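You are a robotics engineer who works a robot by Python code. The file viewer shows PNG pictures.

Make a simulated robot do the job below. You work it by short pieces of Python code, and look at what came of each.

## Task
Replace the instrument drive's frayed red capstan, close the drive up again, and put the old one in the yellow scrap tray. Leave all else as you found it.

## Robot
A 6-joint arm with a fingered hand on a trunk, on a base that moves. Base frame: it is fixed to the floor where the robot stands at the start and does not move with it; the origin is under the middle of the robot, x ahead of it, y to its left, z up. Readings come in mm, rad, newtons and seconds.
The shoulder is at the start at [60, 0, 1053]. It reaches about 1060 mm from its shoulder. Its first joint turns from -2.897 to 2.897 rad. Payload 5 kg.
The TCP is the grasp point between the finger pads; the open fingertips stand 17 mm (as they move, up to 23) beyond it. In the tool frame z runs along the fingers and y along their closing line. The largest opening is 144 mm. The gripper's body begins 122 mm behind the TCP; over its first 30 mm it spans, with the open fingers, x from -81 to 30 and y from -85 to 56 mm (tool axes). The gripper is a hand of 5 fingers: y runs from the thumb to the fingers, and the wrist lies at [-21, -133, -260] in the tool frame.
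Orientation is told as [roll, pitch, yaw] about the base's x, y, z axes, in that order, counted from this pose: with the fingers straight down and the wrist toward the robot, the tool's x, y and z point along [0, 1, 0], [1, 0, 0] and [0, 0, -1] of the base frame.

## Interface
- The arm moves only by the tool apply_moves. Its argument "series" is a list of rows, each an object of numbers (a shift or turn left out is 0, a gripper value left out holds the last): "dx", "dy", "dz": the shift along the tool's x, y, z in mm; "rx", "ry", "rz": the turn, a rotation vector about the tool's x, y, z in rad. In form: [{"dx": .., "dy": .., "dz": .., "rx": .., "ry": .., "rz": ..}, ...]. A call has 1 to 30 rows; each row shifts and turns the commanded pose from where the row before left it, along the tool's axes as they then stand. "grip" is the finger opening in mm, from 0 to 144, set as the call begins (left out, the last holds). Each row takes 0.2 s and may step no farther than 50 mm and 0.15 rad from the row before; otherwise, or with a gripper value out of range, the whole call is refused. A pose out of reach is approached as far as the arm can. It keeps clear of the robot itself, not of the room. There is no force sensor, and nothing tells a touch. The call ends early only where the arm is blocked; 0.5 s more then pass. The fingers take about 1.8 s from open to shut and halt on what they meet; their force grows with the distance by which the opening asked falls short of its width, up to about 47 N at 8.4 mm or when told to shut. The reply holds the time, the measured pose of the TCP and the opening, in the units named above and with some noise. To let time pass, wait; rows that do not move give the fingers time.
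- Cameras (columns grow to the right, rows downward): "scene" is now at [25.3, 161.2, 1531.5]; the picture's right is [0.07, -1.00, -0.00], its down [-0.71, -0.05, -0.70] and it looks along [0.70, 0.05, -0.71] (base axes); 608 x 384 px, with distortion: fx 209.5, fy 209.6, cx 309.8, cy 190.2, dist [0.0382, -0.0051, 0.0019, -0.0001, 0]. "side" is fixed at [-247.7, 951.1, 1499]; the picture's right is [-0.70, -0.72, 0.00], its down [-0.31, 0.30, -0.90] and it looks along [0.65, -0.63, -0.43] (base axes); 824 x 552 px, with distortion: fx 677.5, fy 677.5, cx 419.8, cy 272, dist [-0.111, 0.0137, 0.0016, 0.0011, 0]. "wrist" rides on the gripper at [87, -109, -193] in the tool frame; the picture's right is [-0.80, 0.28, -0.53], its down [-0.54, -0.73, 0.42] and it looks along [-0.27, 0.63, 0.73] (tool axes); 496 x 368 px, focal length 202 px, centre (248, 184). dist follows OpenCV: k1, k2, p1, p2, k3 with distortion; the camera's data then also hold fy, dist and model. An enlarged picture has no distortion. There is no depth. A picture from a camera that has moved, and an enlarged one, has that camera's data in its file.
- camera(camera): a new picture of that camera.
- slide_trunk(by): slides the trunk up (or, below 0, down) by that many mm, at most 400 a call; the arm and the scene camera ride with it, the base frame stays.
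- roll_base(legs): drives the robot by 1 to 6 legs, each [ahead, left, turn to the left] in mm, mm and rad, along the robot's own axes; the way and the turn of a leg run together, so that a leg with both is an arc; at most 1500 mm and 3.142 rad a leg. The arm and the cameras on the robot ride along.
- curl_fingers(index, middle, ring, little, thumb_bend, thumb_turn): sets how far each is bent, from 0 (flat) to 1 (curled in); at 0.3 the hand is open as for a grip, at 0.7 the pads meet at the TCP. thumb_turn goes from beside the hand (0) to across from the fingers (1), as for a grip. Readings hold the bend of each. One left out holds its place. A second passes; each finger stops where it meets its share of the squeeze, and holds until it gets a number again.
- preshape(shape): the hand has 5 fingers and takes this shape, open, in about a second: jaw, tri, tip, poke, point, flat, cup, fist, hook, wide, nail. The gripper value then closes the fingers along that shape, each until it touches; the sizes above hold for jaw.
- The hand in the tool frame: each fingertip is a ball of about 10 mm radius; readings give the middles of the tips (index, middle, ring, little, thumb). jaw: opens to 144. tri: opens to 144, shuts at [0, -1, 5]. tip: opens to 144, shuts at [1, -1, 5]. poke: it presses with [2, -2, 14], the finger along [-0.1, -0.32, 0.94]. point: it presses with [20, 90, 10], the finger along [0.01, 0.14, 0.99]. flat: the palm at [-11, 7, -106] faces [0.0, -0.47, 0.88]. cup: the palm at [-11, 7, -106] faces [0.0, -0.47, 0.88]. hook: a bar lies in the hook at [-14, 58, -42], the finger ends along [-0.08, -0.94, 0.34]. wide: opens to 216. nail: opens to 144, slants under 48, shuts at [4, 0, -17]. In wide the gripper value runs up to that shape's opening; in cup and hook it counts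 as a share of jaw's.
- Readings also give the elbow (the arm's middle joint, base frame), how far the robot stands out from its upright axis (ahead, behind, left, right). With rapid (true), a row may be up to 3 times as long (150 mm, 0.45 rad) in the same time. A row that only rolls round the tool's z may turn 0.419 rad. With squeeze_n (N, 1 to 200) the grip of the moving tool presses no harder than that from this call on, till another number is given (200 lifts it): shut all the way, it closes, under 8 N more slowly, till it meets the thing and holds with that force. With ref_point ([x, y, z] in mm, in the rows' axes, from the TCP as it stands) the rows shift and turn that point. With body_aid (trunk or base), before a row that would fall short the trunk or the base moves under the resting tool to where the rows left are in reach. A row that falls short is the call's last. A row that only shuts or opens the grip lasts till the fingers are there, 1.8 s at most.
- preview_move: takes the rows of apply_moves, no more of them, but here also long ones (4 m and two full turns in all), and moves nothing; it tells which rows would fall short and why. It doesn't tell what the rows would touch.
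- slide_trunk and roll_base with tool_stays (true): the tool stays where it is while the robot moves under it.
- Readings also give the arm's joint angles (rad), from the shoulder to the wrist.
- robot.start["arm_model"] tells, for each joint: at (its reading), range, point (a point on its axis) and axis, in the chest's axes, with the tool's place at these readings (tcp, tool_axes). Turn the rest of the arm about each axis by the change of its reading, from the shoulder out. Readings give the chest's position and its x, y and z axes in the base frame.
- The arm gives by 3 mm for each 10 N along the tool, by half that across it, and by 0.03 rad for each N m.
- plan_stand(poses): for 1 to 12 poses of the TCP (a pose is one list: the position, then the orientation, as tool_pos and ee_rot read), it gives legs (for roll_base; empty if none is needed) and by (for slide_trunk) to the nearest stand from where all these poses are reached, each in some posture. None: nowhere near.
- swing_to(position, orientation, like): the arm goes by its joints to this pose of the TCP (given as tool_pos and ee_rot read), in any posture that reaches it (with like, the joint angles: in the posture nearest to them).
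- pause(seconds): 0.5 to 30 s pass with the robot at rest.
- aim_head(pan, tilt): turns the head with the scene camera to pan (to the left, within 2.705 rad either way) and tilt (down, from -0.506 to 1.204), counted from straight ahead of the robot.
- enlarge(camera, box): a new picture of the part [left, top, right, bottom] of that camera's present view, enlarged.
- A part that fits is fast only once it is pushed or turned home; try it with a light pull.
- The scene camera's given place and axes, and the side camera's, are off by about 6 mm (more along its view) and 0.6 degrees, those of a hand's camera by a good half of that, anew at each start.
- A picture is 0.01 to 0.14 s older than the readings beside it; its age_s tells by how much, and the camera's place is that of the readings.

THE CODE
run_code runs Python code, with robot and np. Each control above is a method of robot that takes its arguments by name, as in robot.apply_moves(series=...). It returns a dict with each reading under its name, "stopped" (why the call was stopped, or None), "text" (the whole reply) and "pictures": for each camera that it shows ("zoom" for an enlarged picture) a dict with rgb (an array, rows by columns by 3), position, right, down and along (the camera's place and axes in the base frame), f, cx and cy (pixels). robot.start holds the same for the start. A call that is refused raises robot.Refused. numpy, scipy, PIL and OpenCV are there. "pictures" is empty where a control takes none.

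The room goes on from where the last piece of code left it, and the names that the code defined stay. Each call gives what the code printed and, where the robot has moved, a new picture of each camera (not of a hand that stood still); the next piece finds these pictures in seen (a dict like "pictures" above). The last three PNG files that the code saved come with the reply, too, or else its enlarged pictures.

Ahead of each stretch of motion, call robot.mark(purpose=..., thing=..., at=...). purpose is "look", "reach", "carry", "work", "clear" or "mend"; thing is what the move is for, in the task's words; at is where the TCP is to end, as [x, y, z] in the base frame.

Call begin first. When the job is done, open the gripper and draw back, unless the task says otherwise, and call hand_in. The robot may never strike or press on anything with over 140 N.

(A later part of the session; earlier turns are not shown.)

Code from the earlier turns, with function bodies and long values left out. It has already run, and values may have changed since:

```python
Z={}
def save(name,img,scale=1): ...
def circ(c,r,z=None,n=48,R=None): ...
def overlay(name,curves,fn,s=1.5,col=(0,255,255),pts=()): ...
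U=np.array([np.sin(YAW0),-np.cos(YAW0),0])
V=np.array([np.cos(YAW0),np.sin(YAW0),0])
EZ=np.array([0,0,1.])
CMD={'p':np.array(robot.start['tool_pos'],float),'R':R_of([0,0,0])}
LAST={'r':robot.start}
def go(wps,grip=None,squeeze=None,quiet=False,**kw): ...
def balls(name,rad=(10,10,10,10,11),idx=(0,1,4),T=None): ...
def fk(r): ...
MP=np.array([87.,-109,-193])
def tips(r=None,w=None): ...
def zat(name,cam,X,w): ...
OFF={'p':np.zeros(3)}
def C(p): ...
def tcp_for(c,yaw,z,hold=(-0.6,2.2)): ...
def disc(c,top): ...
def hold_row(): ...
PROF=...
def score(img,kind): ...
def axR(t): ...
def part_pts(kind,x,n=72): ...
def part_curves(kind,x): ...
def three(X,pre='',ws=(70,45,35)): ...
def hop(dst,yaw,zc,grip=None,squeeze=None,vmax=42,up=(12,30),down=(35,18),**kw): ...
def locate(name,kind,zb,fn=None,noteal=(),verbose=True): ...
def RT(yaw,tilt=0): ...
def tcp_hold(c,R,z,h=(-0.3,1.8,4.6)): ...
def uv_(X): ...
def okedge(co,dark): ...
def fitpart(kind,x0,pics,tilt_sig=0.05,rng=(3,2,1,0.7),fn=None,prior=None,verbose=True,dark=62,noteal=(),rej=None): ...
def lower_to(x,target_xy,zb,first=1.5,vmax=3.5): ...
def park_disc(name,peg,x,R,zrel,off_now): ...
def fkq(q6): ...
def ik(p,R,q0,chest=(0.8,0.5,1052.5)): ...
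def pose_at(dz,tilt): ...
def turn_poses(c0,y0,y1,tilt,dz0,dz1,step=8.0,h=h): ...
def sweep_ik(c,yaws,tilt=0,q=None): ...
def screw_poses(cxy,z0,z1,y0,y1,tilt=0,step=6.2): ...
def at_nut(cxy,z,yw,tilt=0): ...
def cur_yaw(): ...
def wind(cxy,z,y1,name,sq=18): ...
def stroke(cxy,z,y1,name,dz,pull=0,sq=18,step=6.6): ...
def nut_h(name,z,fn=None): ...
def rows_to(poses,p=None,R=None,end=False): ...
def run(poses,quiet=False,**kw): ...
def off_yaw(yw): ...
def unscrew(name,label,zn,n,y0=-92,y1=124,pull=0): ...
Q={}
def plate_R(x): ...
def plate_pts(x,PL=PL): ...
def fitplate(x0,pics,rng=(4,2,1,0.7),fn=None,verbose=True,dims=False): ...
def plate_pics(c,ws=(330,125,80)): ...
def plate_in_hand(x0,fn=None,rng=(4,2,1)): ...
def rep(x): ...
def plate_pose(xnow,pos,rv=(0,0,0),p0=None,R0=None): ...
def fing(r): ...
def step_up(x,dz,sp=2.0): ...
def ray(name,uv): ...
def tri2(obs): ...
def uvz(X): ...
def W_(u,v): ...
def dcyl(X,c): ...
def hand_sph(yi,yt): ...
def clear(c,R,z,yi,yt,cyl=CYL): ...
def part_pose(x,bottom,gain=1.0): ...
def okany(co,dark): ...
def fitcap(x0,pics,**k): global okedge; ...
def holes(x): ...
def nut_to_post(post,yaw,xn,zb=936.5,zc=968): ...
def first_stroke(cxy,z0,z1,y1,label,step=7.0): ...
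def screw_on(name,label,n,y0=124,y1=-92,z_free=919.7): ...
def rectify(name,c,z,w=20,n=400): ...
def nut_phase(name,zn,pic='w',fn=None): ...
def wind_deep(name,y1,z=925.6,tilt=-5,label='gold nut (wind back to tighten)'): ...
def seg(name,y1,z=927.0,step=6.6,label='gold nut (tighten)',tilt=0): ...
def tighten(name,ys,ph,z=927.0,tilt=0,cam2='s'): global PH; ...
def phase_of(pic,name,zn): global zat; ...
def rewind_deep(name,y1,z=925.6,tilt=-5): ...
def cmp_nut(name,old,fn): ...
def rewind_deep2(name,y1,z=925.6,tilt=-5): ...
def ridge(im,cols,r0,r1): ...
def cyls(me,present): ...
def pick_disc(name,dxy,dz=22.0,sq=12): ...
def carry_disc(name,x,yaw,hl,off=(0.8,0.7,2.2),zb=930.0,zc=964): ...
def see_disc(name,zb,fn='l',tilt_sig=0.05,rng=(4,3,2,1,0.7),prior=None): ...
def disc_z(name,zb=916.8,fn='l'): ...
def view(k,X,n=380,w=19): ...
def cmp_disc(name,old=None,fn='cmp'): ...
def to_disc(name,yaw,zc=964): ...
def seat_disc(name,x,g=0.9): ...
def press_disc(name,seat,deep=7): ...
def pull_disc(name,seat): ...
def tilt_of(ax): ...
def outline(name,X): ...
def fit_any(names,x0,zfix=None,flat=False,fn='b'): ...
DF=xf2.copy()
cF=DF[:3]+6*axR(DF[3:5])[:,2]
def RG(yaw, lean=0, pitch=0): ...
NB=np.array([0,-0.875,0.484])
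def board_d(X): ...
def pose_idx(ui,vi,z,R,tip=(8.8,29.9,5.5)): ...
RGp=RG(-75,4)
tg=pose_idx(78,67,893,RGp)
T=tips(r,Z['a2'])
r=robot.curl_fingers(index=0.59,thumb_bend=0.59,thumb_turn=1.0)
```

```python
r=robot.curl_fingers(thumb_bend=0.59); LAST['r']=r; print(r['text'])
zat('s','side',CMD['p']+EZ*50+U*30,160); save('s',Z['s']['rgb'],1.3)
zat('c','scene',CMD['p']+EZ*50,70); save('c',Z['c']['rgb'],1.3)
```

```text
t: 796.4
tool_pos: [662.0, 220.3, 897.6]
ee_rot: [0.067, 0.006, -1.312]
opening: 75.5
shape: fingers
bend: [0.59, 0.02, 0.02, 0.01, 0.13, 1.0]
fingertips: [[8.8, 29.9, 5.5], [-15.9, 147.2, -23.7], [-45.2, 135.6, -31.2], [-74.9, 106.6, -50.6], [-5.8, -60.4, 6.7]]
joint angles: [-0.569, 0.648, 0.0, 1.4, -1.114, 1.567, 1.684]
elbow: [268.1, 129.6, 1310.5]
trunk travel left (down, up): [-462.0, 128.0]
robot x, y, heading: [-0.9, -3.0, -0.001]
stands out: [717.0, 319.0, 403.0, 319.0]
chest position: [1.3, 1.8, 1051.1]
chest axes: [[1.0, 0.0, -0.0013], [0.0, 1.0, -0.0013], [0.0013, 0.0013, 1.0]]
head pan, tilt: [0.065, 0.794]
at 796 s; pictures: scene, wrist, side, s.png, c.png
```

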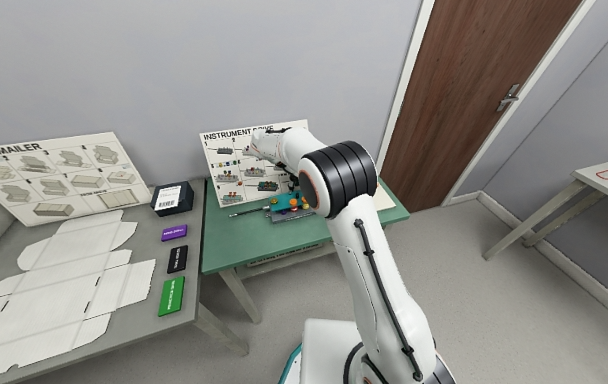

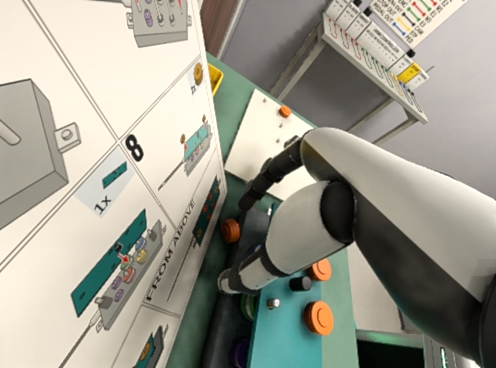

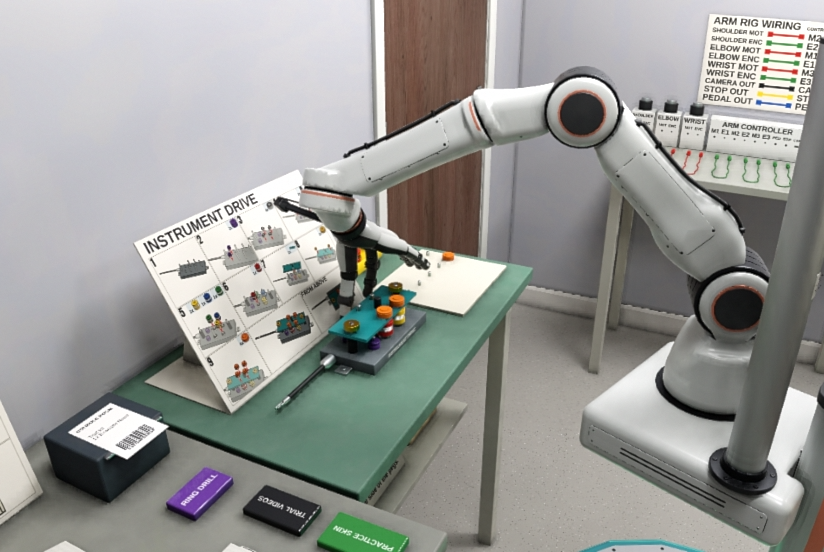

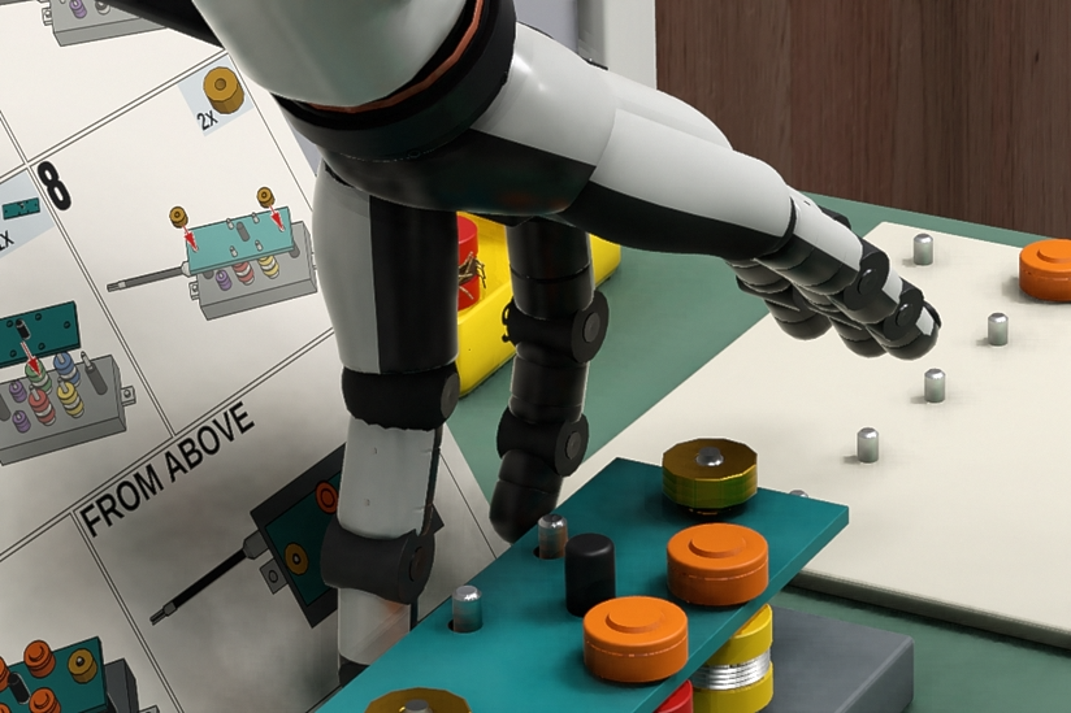

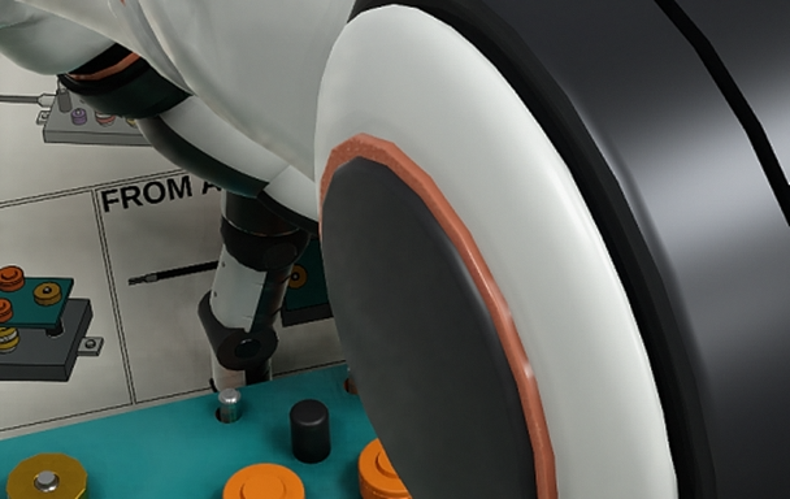

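```python
r=robot.curl_fingers(middle=0.08,ring=0.08,little=0.08,thumb_bend=0.59,thumb_turn=0.96); LAST['r']=r; print(r['t'],r['bend'],r['fingertips'],r['opening'],r['shape'])
print(robot.start['text'])
```

```text
797.4 [0.59, 0.08, 0.08, 0.08, 0.16, 0.97] [[8.8, 29.9, 5.5], [-16.7, 134.9, -12.5], [-43.6, 126.1, -20.9], [-72.5, 102.2, -43.9], [4.4, -59.8, 8.5]] 75.8 fingers
t: 0.0
tool_pos: [463.3, -229.9, 1098.2]
ee_rot: [-0.001, 0.001, 0.0]
opening: 143.8
shape: jaw
bend: [0.3, 0.3, 0.3, 0.3, 0.3, 0.97]
fingertips: [[9.0, 80.8, 4.3], [-15.8, 81.6, 5.4], [-39.2, 82.7, -0.4], [-60.9, 79.9, -25.5], [-0.4, -82.9, 2.9]]
joint angles: [0.75, -0.22, 0.0, 2.002, 0.244, 1.089, -1.276]
elbow: [31.4, 27.1, 1407.7]
trunk travel left (down, up): [-462.0, 128.0]
robot x, y, heading: [-0.9, -3.0, -0.001]
stands out: [572.0, 319.0, 319.0, 320.0]
chest position: [-0.5, 0.6, 1053.1]
chest axes: [[1.0, 0.0, -0.0003], [0.0, 1.0, 0.0001], [0.0003, -0.0001, 1.0]]
head pan, tilt: [0.065, 0.794]
at 797 s; pictures: scene, wrist, side
```

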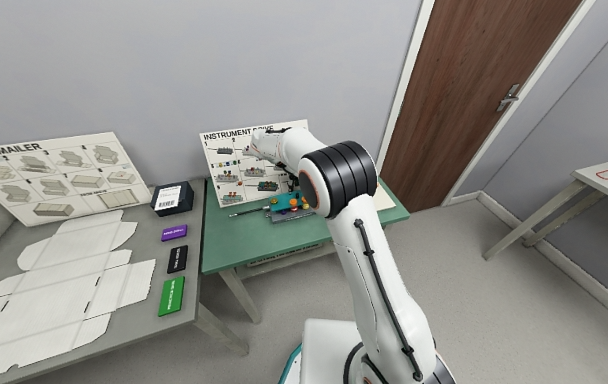

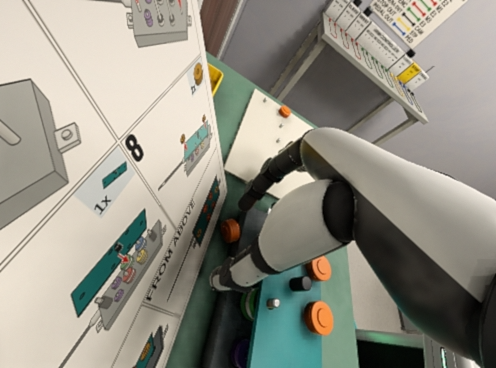

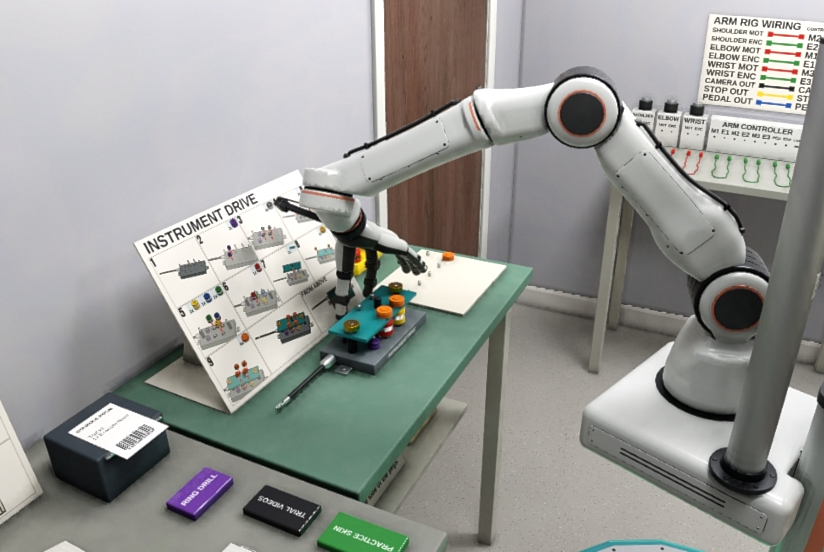

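```python
tg=pose_idx(78,67,886,RGp)
r=go([(C(tg),RGp)],vmax=2,acc=1,v0=1.5,v1=1,squeeze=200); print(r['t'],r['bend'],r['fingertips'],r['opening'])
```

```text
t 798.6 pos [661.3 219.8 891.4] ee [0.067, 0.006, -1.312] err [0.8  0.   2.58] roterr(mrad) [-1.46  2.66 -2.9 ] open 70.3 stopped None
798.6 [0.59, 0.08, 0.08, 0.08, 0.15, 0.97] [[8.8, 29.9, 5.5], [-16.7, 134.9, -12.5], [-43.6, 126.1, -20.9], [-72.5, 102.2, -43.9], [4.4, -55.4, 7.8]] 70.3
at 799 s; pictures: scene, wrist, side
```

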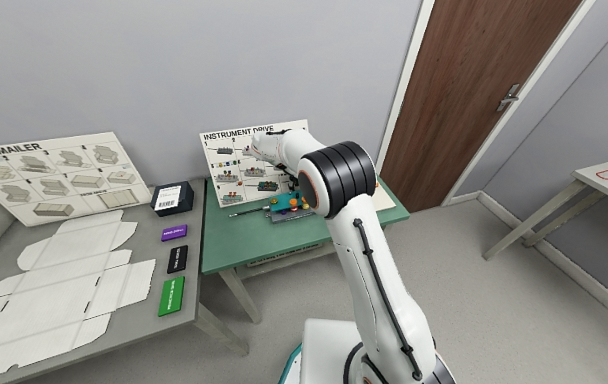

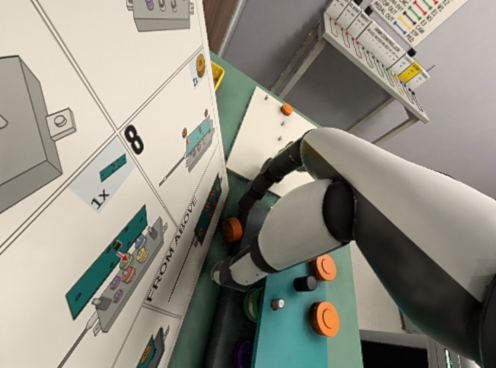

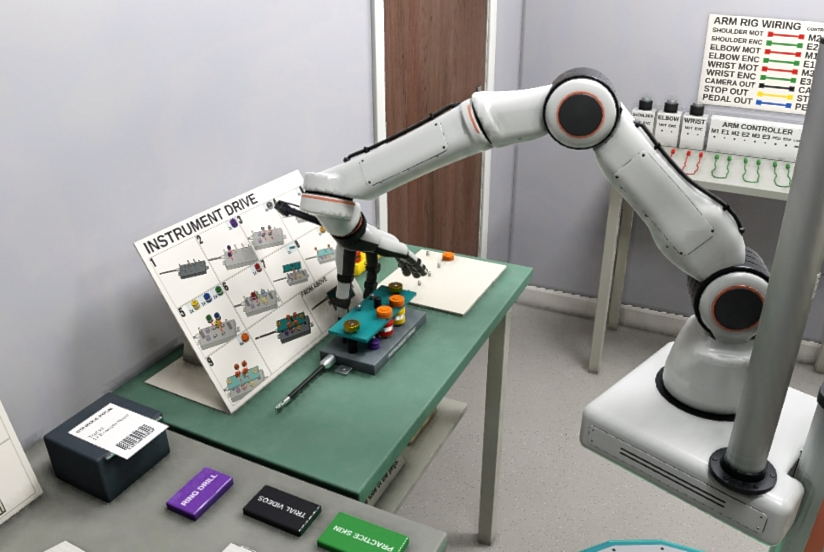

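```python
r=robot.curl_fingers(thumb_bend=0.3); LAST['r']=r; print(r['t'],r['bend'],r['fingertips'][4],r['opening'])
```

```text
799.5 [0.59, 0.08, 0.08, 0.08, 0.32, 0.95] [9.0, -83.4, 3.5] 98.2
at 800 s; pictures: scene, wrist, side
```

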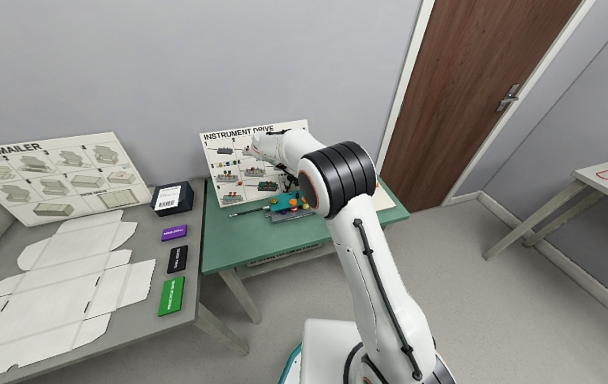

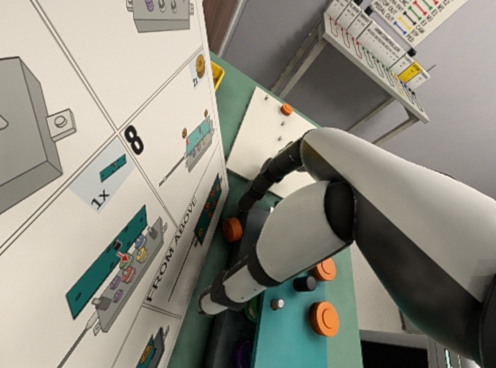

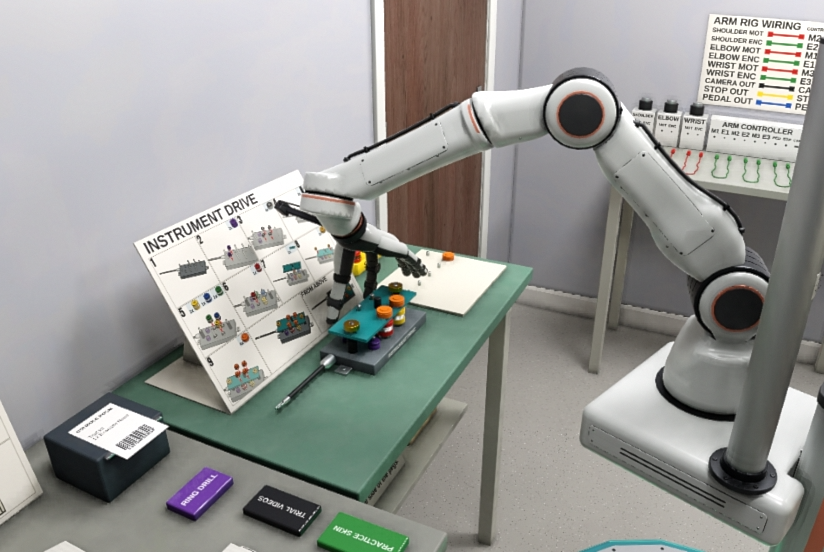

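```python
r=robot.curl_fingers(thumb_bend=0.59); LAST['r']=r; print(r['t'],r['bend'],r['fingertips'][4],r['opening'])
```

```text
800.4 [0.59, 0.08, 0.08, 0.08, 0.14, 0.97] [4.3, -55.7, 8.8] 70.7
at 800 s; pictures: scene, wrist, side
```

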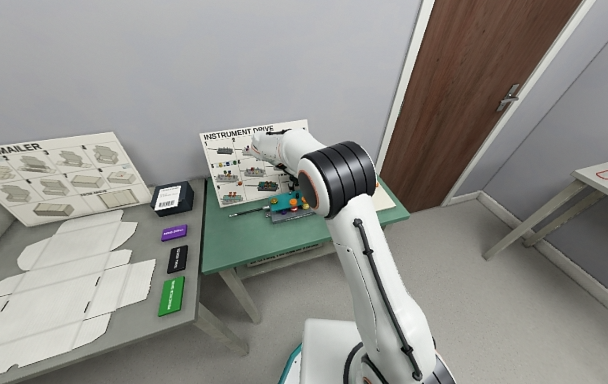

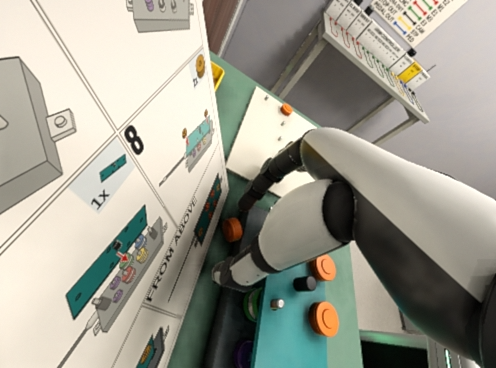

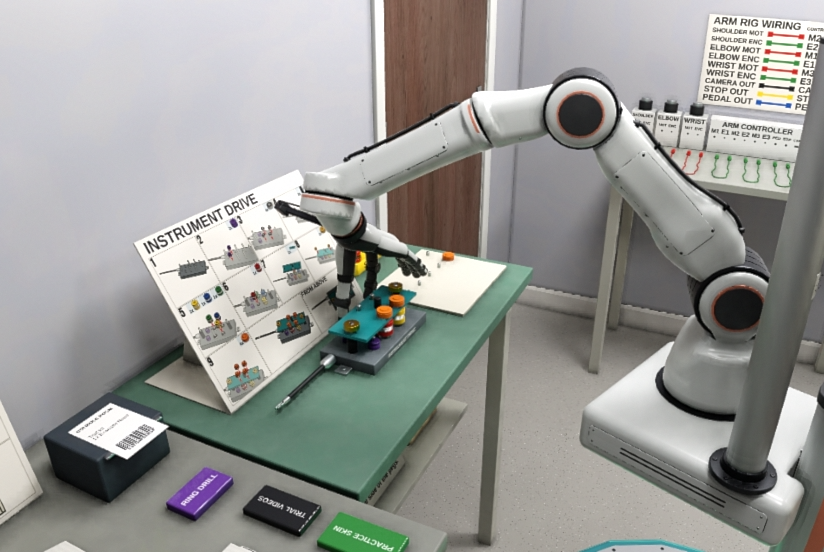

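```python
RN_=RG(-70,3,-2.5)
it=np.array([8.8,29.9,5.5]); th=np.array(LAST['r']['fingertips'][4])
p=pose_idx(77,67,868.5,RN_); print('thumb',uvz(p+RN_@th),'cam',board_d(p+RN_@MP),[np.round(uvz(p+RN_@np.array(t))) for t in LAST['r']['fingertips'][1:4]])
RN_=RG(-70,3,2.5)
p=pose_idx(77,67,868.5,RN_); print('thumb',uvz(p+RN_@th),'cam',board_d(p+RN_@MP),[np.round(uvz(p+RN_@np.array(t))) for t in LAST['r']['fingertips'][1:4]])
zat('a2','wrist',cF,80)
T=tips(LAST['r'],Z['a2']); print('index by camera data',uvz(T[0]),'by cmd',uvz(CMD['p']+OFF['p']+CMD['R']@it))
xf3=fit_any(['a2'],DF,zfix=867.9,flat=True,fn='b')
zat('g','wrist',cF,110)
overlay('g',balls('g',idx=(0,4),T=T)+[np.array([np.r_[W_(u,54),871.8] for u in(-20,93)]),np.array([np.r_[W_(u,86.5),854] for u in(-20,108)])],'g',2,pts=[np.r_[W_(93,54),871.8],np.r_[W_(108,86.5),854],np.r_[W_(86.1,37.8),914.3]])
```

```text
thumb [ -8.41  63.54 861.28] cam 58.47999224458213 [array([181.,  40., 890.]), array([172.,  12., 896.]), array([146., -17., 917.])]
thumb [ -8.7   63.15 868.74] cam 65.00668290904977 [array([182.,  40., 881.]), array([174.,  13., 888.]), array([151., -17., 910.])]
index by camera data [ 79.09  68.17 886.83] by cmd [ 77.99  66.95 886.05]
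bottom uvz [ 51.92  65.03 867.88] centre [ 48.41  69.9  867.88] axis uvz [-0.58  0.81  0.  ] med 0.12039618145964448
at 800 s; pictures: b.png, g.png
```

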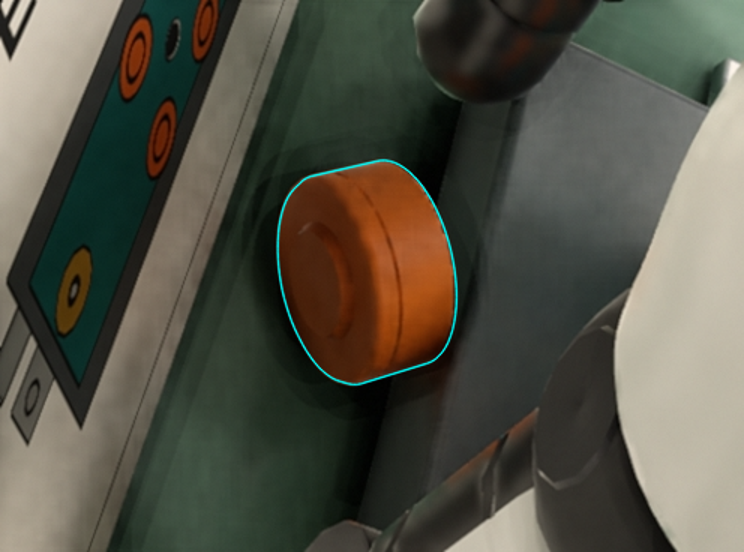

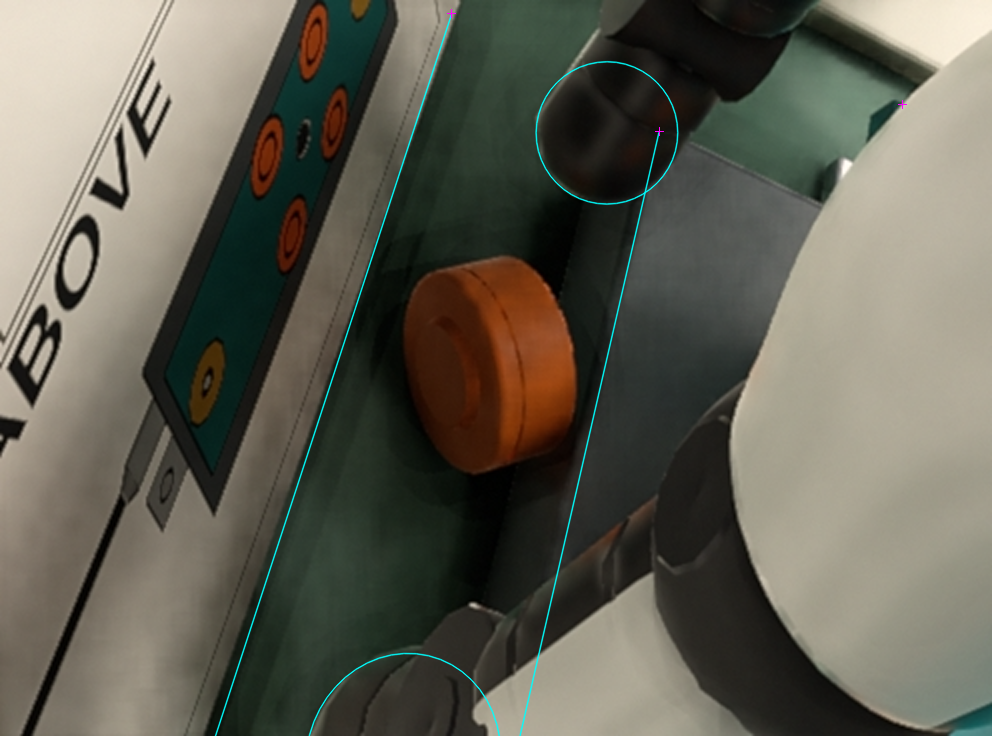

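```python
RN_=RG(-73.5,3,3)
p=pose_idx(77,67,868.5,RN_); print('thumb',uvz(p+RN_@th)); p=pose_idx(66.3,75.5,868.5,RN_); print('thumb',uvz(p+RN_@th),board_d(p+RN_@th)-11,'cam',board_d(p+RN_@MP))
robot.mark(purpose='mend',thing='fallen orange disc (turn it square to the gap)',at=[float(a) for a in p])
w=[(78,67,878),(76.5,67,868.5),(69.3,67,868.5),(67.3,70,868.5),(66.8,73,868.5),(66.0,75.5,868.5)]
r=go([(C(pose_idx(*w[0],RN_)),RN_),(C(pose_idx(*w[1],RN_)),RN_)],vmax=5,acc=1.5,v0=2.5,v1=2,blend=2); print(r['fingertips'])
r=go([(C(pose_idx(*q,RN_)),RN_) for q in w[2:]],vmax=1.7,acc=1,v0=1.7,v1=1.2,blend=1.5); print(r['fingertips'])
zat('a2','wrist',cF,80)
T=tips(r,Z['a2']); print('index by camera data',uvz(T[0]))
save('a',Z['a2']['rgb'],1.5)
```

```text
thumb [ -8.76  68.34 869.76]
thumb [-19.46  76.84 869.76] 5.074556504236817 cam 51.68820398313757
t 802.3 pos [661.5 221.2 873.4] ee [0.049, 0.05, -1.287] err [2.03 0.77 0.51] roterr(mrad) [-6.6   1.01 -6.85] open 70.8 stopped None
[[8.8, 29.9, 5.5], [-16.7, 134.9, -12.5], [-43.6, 126.1, -20.9], [-72.5, 102.2, -43.9], [4.3, -55.7, 8.8]]
t 804.8 pos [664.4 234.5 874.9] ee [0.049, 0.05, -1.287] err [0.7  1.2  1.98] roterr(mrad) [-6.6   1.01 -6.85] open 70.8 stopped None
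[[8.8, 29.9, 5.5], [-16.7, 134.9, -12.5], [-43.6, 126.1, -20.9], [-72.5, 102.2, -43.9], [4.3, -55.7, 8.8]]
index by camera data [ 66.15  75.74 868.51]
at 805 s; pictures: scene, wrist, side, a.png
```

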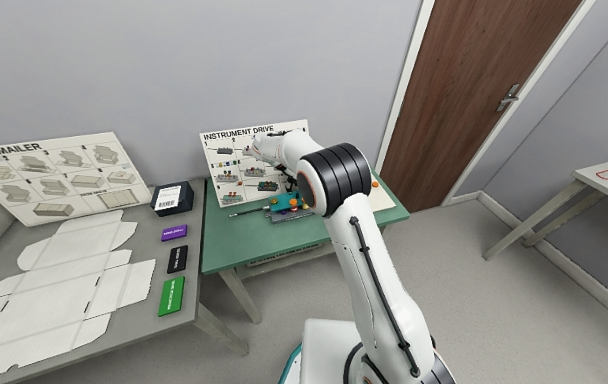

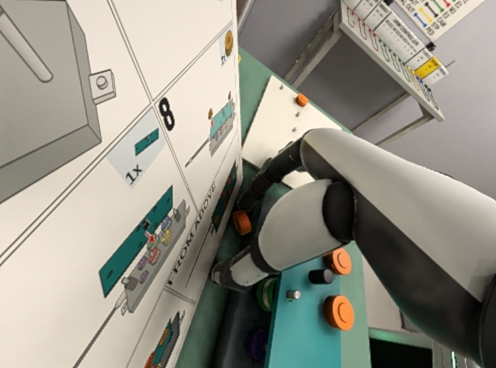

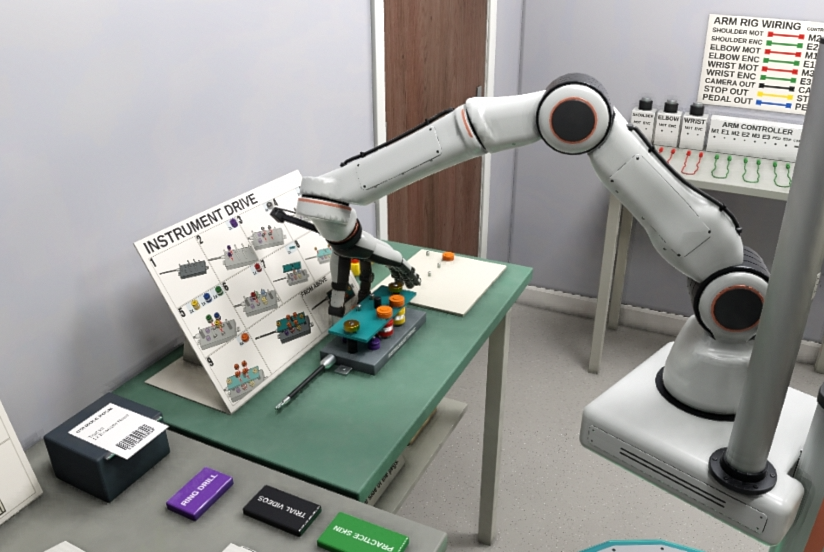

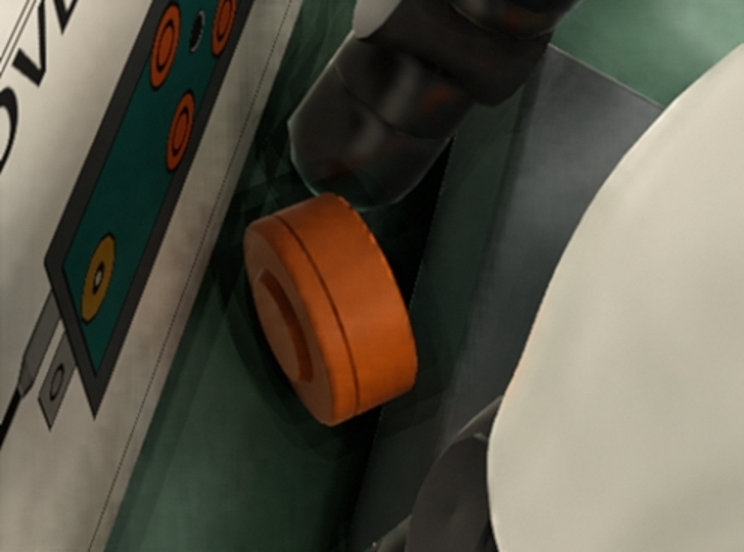

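```python
def stand(u,v,phi):
    a=-np.sin(np.radians(phi))*U+np.cos(np.radians(phi))*V
    return np.r_[np.r_[W_(u,v),867.9]-6*a,tilt_of(a)]
xf4=fit_any(['a2'],stand(46,72,50),zfix=867.9,flat=True,fn='b')
overlay('a2',balls('a2',idx=(0,),T=T)+[np.array([np.r_[W_(u,54),871.8] for u in(-20,93)]),np.array([np.r_[W_(u,86.5),854] for u in(-20,108)])],'g',1.5)
```

```text
bottom uvz [ 47.53  67.08 867.9 ] centre [ 43.25  71.29 867.89] axis uvz [-0.71  0.7  -0.  ] med 0.3708196742248182
at 805 s; pictures: b.png, g.png
```

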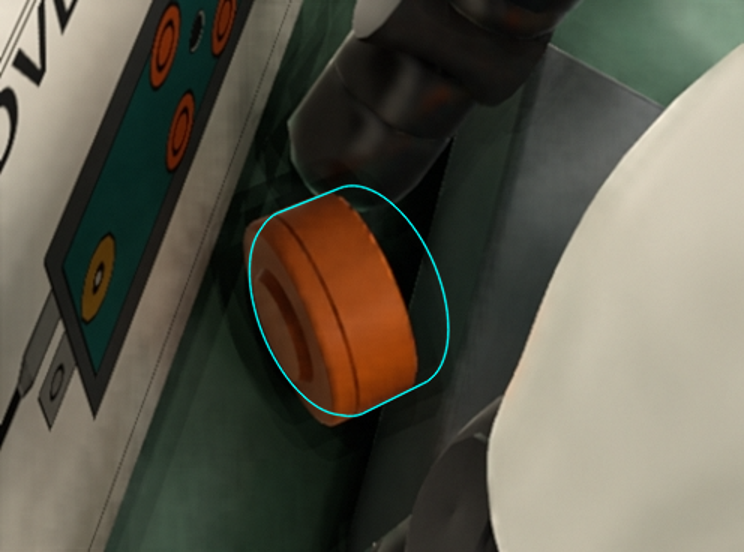

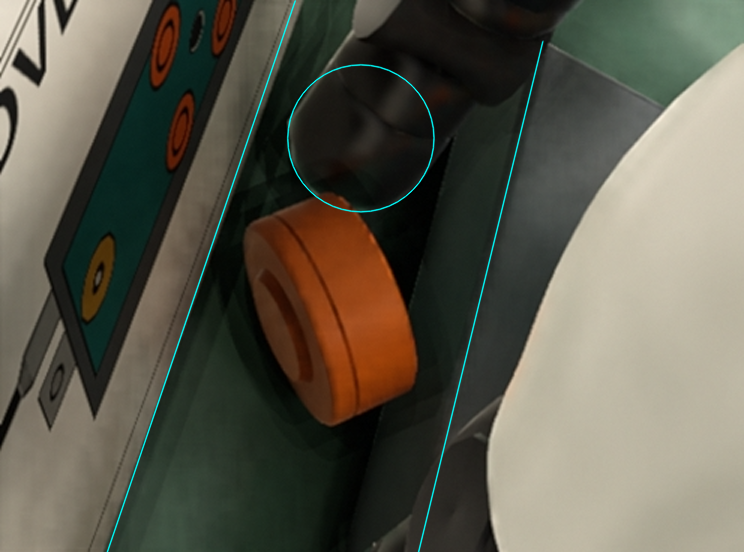

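```python
for phi in(45,60):
  for tz in(-0.25,):
    a=-np.sin(np.radians(phi))*U+np.cos(np.radians(phi))*V+tz*EZ; a/=np.linalg.norm(a)
    xf4=fit_any(['a2'],np.r_[np.r_[W_(43,73),869]-6*a,tilt_of(a)],fn='b')
    Xp=part_pts('disc',xf4); print('lowest',Xp[:,2].min(),'board',min(board_d(q) for q in Xp),'min v',min(uvz(q)[1] for q in Xp),'to index ball',np.linalg.norm(Xp-T[0],axis=1).min())
```

```text
bottom uvz [ 45.53  68.85 869.49] centre [ 41.57  72.97 867.67] axis uvz [-0.66  0.69 -0.3 ] med 0.11118770221030588
lowest 853.125674797811 board 5.5924925486825385 min v 58.747624287465264 to index ball 10.534337456543607
bottom uvz [ 45.53  68.85 869.49] centre [ 41.57  72.97 867.67] axis uvz [-0.66  0.69 -0.3 ] med 0.11118845403402569
lowest 853.1256589305509 board 5.5925121080860585 min v 58.747588049176585 to index ball 10.534304644602605
at 805 s; pictures: b.png
```

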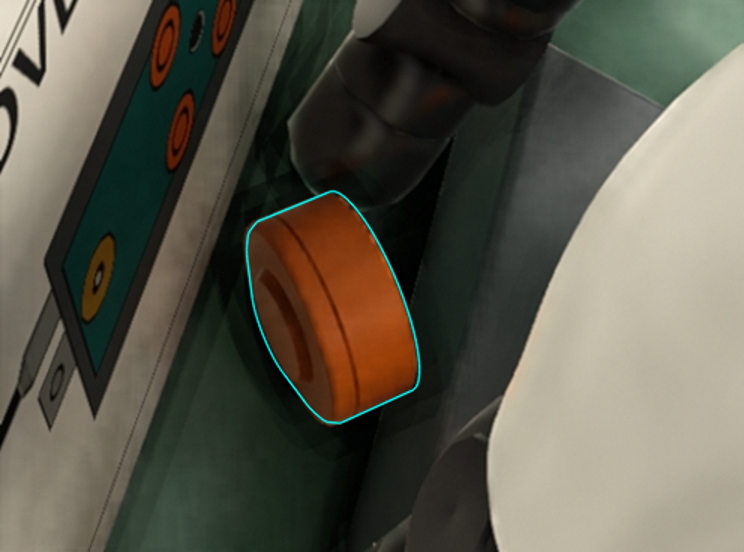

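```python
r=go([(C(pose_idx(69.5,71.5,868.3,RN_)),RN_),(C(pose_idx(75,70,868.5,RN_)),RN_)],vmax=1.6,acc=0.5,v0=0.8,v1=1.6,blend=1.5)
def pose_th(u,v,z,R): return np.r_[W_(u,v),z]-R@np.array(LAST['r']['fingertips'][4])
RPu=RG(-73.5,3,-3)
p=pose_th(10,68.5,874,RPu); print('index',uvz(p+RPu@it))
zat('a2','wrist',cF,80)
T=tips(r,Z['a2']); print('index by camera data',uvz(T[0]))
xf4=fit_any(['a2'],stand(45,70,45),fn='b')
```

```text
t 806.7 pos [661.6 223.7 873.5] ee [0.049, 0.051, -1.288] err [-0.17  0.8   0.56] roterr(mrad) [-5.64  1.29 -7.85] open 70.8 stopped None
index [ 95.42  66.71 881.69]
index by camera data [ 75.3   70.49 868.49]
bottom uvz [ 47.8   66.   866.18] centre [ 43.55  70.23 866.24] axis uvz [-0.71  0.7   0.01] med 0.12258291352412616
at 807 s; pictures: scene, wrist, side, b.png
```

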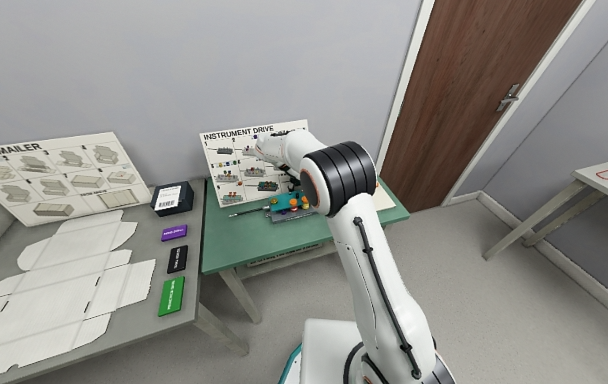

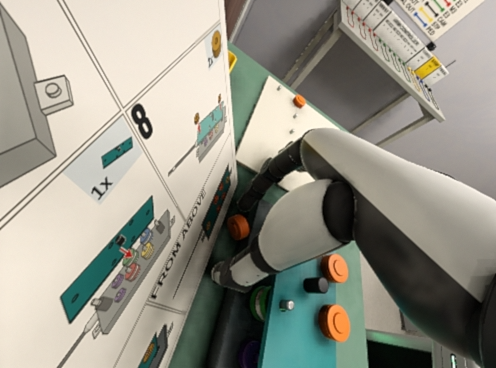

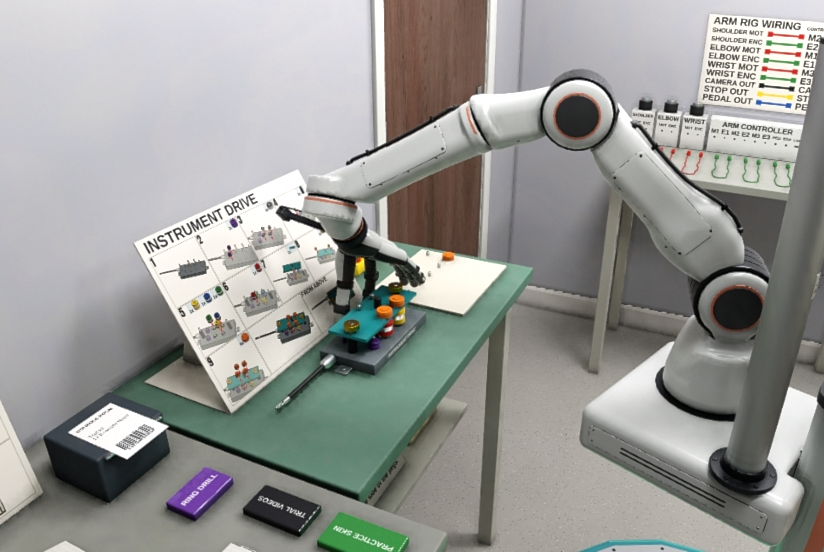

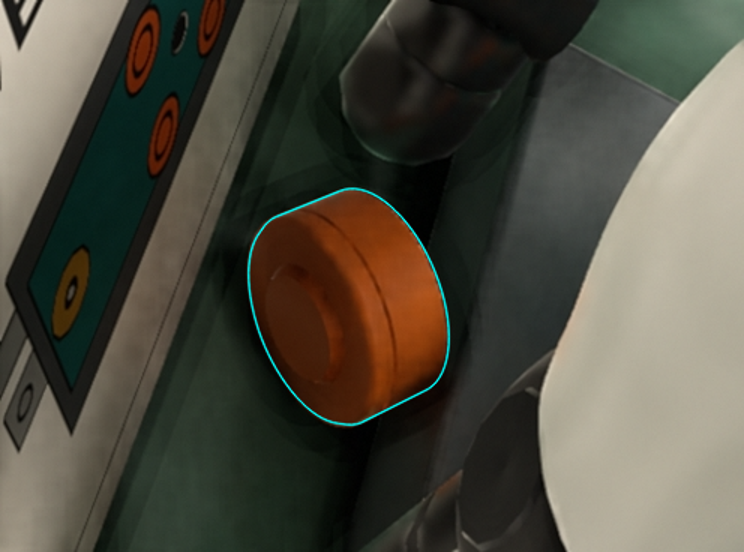

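```python
robot.mark(purpose='mend',thing='fallen orange disc (tip it over, boss up)',at=[float(a) for a in pose_th(38,68.5,874,RPu)])
r=go([(C(pose_th(14,68.5,874,RPu)),RPu)],vmax=7,acc=2,v0=2.5,v1=3,quiet=True)
r=go([(C(pose_th(38,68.5,874,RPu)),RPu)],vmax=3,acc=1,v0=3,v1=2); print(r['fingertips'])
zat('a2','wrist',np.r_[W_(55,70),865],90)
T=tips(r,Z['a2']); print('thumb by camera data',uvz(T[4]))
save('a',Z['a2']['rgb'],1.5)
```

```text
t 810.8 pos [676.4 177.6 886. ] ee [0.048, -0.043, -1.295] err [0.87 0.55 3.05] roterr(mrad) [ 4.54  5.28 -9.74] open 69.9 stopped None
[[8.8, 29.9, 5.5], [-16.7, 134.9, -12.5], [-43.6, 126.1, -20.9], [-72.5, 102.2, -43.9], [5.5, -55.0, 8.0]]
thumb by camera data [ 39.61  69.38 876.54]
at 811 s; pictures: scene, wrist, side, a.png
```

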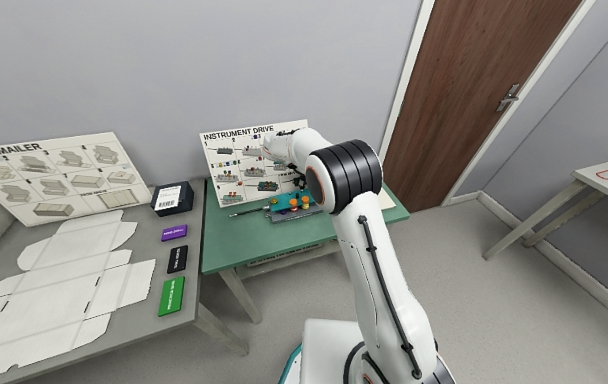

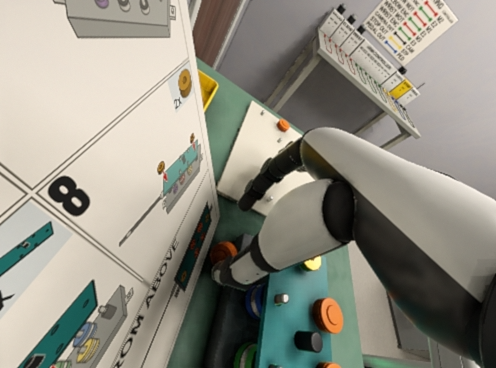

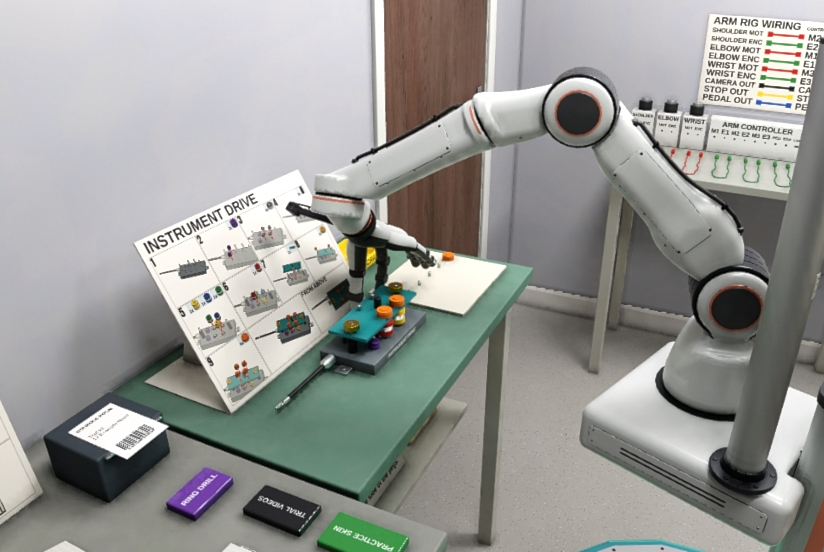

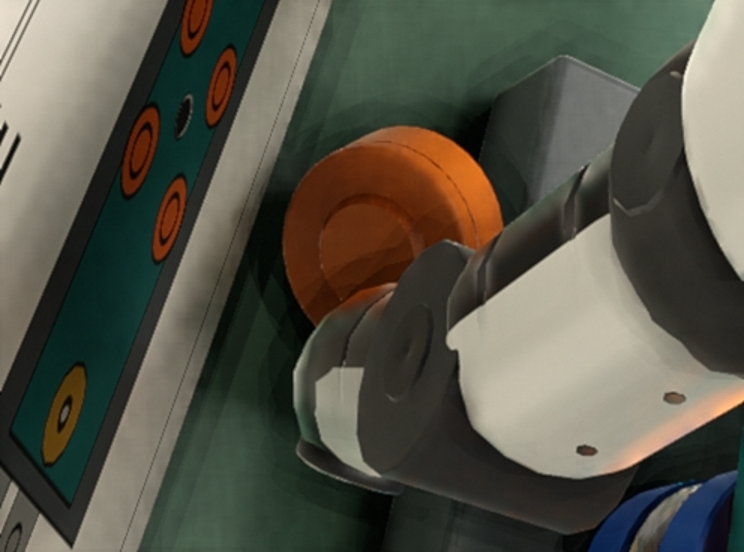

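```python
_outline=outline
def fit_part(name,x0,keep,fn='b'):
    global outline
    outline=lambda n,X:(lambda c:c[keep(c)])(_outline(n,X))
    try: x=fit_any([name],x0,fn=None)
    finally: outline=_outline
    Xp=part_pts('disc',x); print('lowest',Xp[:,2].min(),'board',min(board_d(q) for q in Xp),'min v',min(uvz(q)[1] for q in Xp),'at z',Xp[np.argmin([uvz(q)[1] for q in Xp]),2],'to thumb ball',np.linalg.norm(Xp-T[4],axis=1).min())
    Rr=axR(x[3:5]); overlay(name,[circ(x[:3]+Rr[:,2]*h,r_,R=Rr) for r_,h in PROF['disc']],fn,1.5)
    return x
a=-0.55*U+0.4*V+0.7*EZ; a/=np.linalg.norm(a)
xf5=fit_part('a2',np.r_[np.r_[W_(62,69),868]-6*a,tilt_of(a)],lambda c:(c[:,1]<232/1.5)|((c[:,0]<312/1.5)&(c[:,1]<315/1.5)))
```

```text
bottom uvz [ 61.13  67.72 869.21] centre [ 57.41  71.19 872.38] axis uvz [-0.62  0.58  0.53] med 0.10057446374404809
lowest 857.4190223961626 board 7.758011553817777 min v 56.389550233507926 at z 874.6687924657122 to thumb ball 6.44286180253515
at 811 s; pictures: b.png
```

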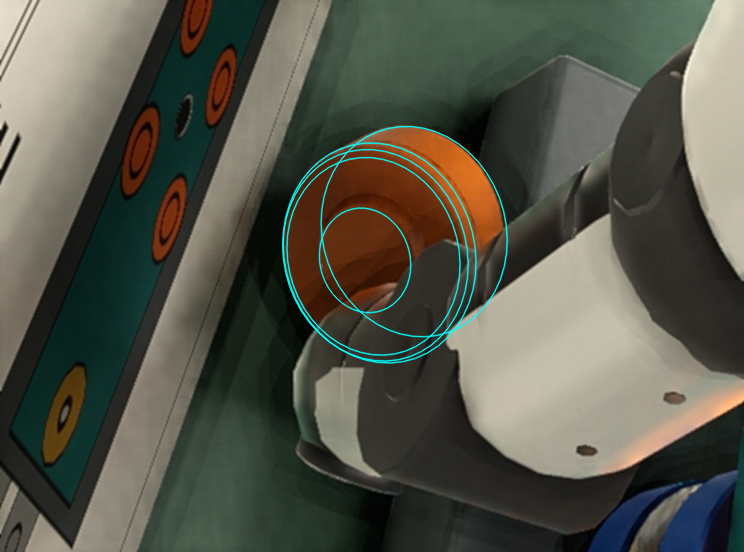

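```python
th=np.array([4.3,-55.7,8.8])
def pose_th(u,v,z,R): return np.r_[W_(u,v),z]-R@th
RPv=RG(-73.5,3,-6)
r=go([(C(pose_th(29,69.5,873,RPu)),RPu),(C(pose_th(28,70.5,867.5,RPv)),RPv)],vmax=5,acc=2,v0=2,v1=2,blend=3); print(r['fingertips'])
zat('a2','wrist',np.r_[W_(58,70),865],90)
T=tips(r,Z['a2']); print('thumb by camera data',uvz(T[4]),'index',uvz(T[0]))
save('a',Z['a2']['rgb'],1.5)
```

```text
t 812.5 pos [674.5 188.4 881.2] ee [0.047, -0.1, -1.295] err [0.89 0.67 1.87] roterr(mrad) [-0.66  5.01 -7.36] open 69.9 stopped None
[[8.8, 29.9, 5.5], [-16.7, 134.9, -12.5], [-43.6, 126.1, -20.9], [-72.5, 102.2, -43.9], [5.5, -55.0, 8.0]]
thumb by camera data [ 29.31  72.56 868.34] index [113.49  68.78 879.53]
at 813 s; pictures: scene, wrist, side, a.png
```

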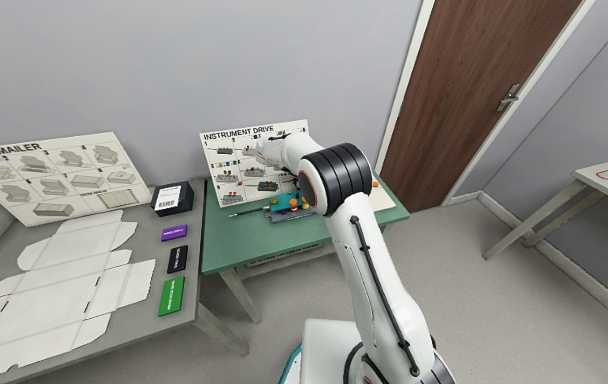

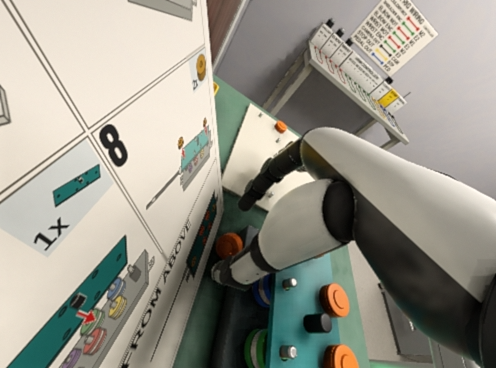

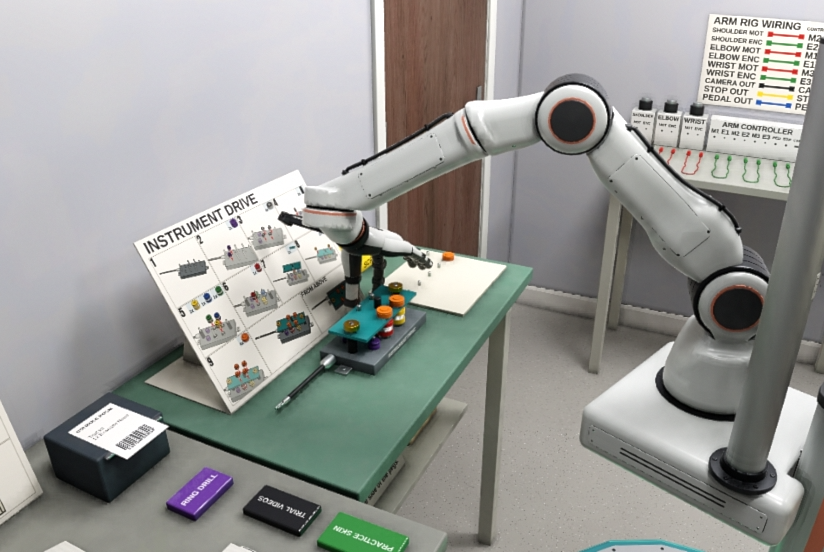

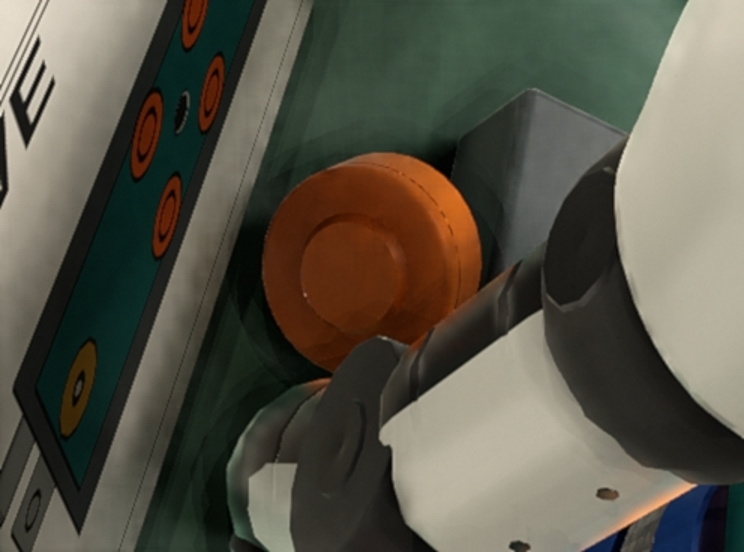

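```python
th=np.array([5.5,-55,8.0])
xf5=fit_part('a2',np.r_[np.r_[W_(60,70),868]-6*a,tilt_of(a)],lambda c:(c[:,1]<285/1.5)|((c[:,0]<322/1.5)&(c[:,1]<368/1.5)))
```

```text
bottom uvz [ 60.6   69.51 867.02] centre [ 56.92  72.71 870.53] axis uvz [-0.61  0.53  0.58] med 0.08507757034046715
lowest 855.7384368972614 board 5.626352140490436 min v 57.749601798987314 at z 871.88893452097 to thumb ball 14.000261510487034
at 813 s; pictures: b.png
```

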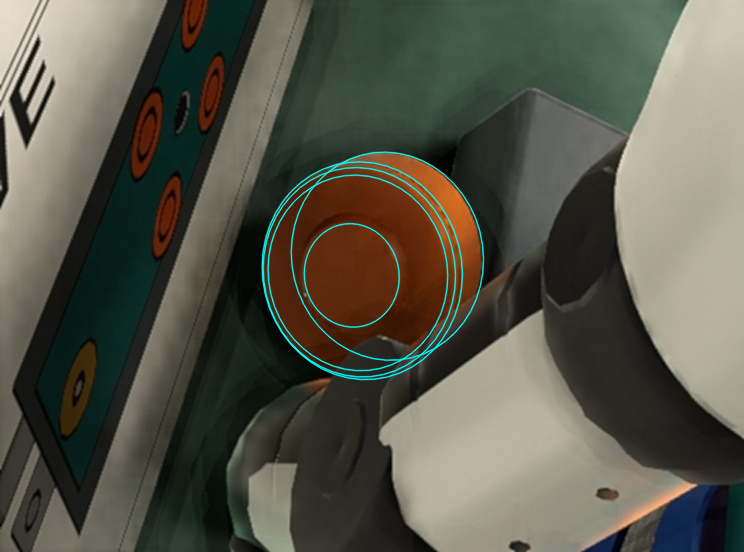

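```python
print(uvz(CMD['p']+OFF['p']+CMD['R']@th))
robot.mark(purpose='mend',thing='fallen orange disc (slide it out of the gap)',at=[float(a) for a in pose_th(98,70,868.2,RPv)])
r=go([(C(pose_th(62,70.5,868.2,RPv)),RPv)],vmax=3.5,acc=1,v0=2.5,v1=2.5); print(r['fingertips'])
zat('a2','wrist',np.r_[W_(85,70),862],90)
T=tips(r,Z['a2']); print('thumb by camera data',uvz(T[4]),'index',uvz(T[0]))
save('a',Z['a2']['rgb'],1.5)
```

```text
[ 28.65  71.64 868.44]
t 815.0 pos [685.3 155.3 882.3] ee [0.047, -0.097, -1.298] err [ 1.17 -0.82  3.16] roterr(mrad) [  2.24   5.83 -10.35] open 70.7 stopped None
[[8.8, 29.9, 5.5], [-16.7, 134.9, -12.5], [-43.6, 126.1, -20.9], [-72.5, 102.2, -43.9], [4.2, -56.3, 7.8]]
thumb by camera data [ 60.85  68.98 868.51] index [146.45  66.41 879.62]
at 815 s; pictures: scene, wrist, side, a.png
```

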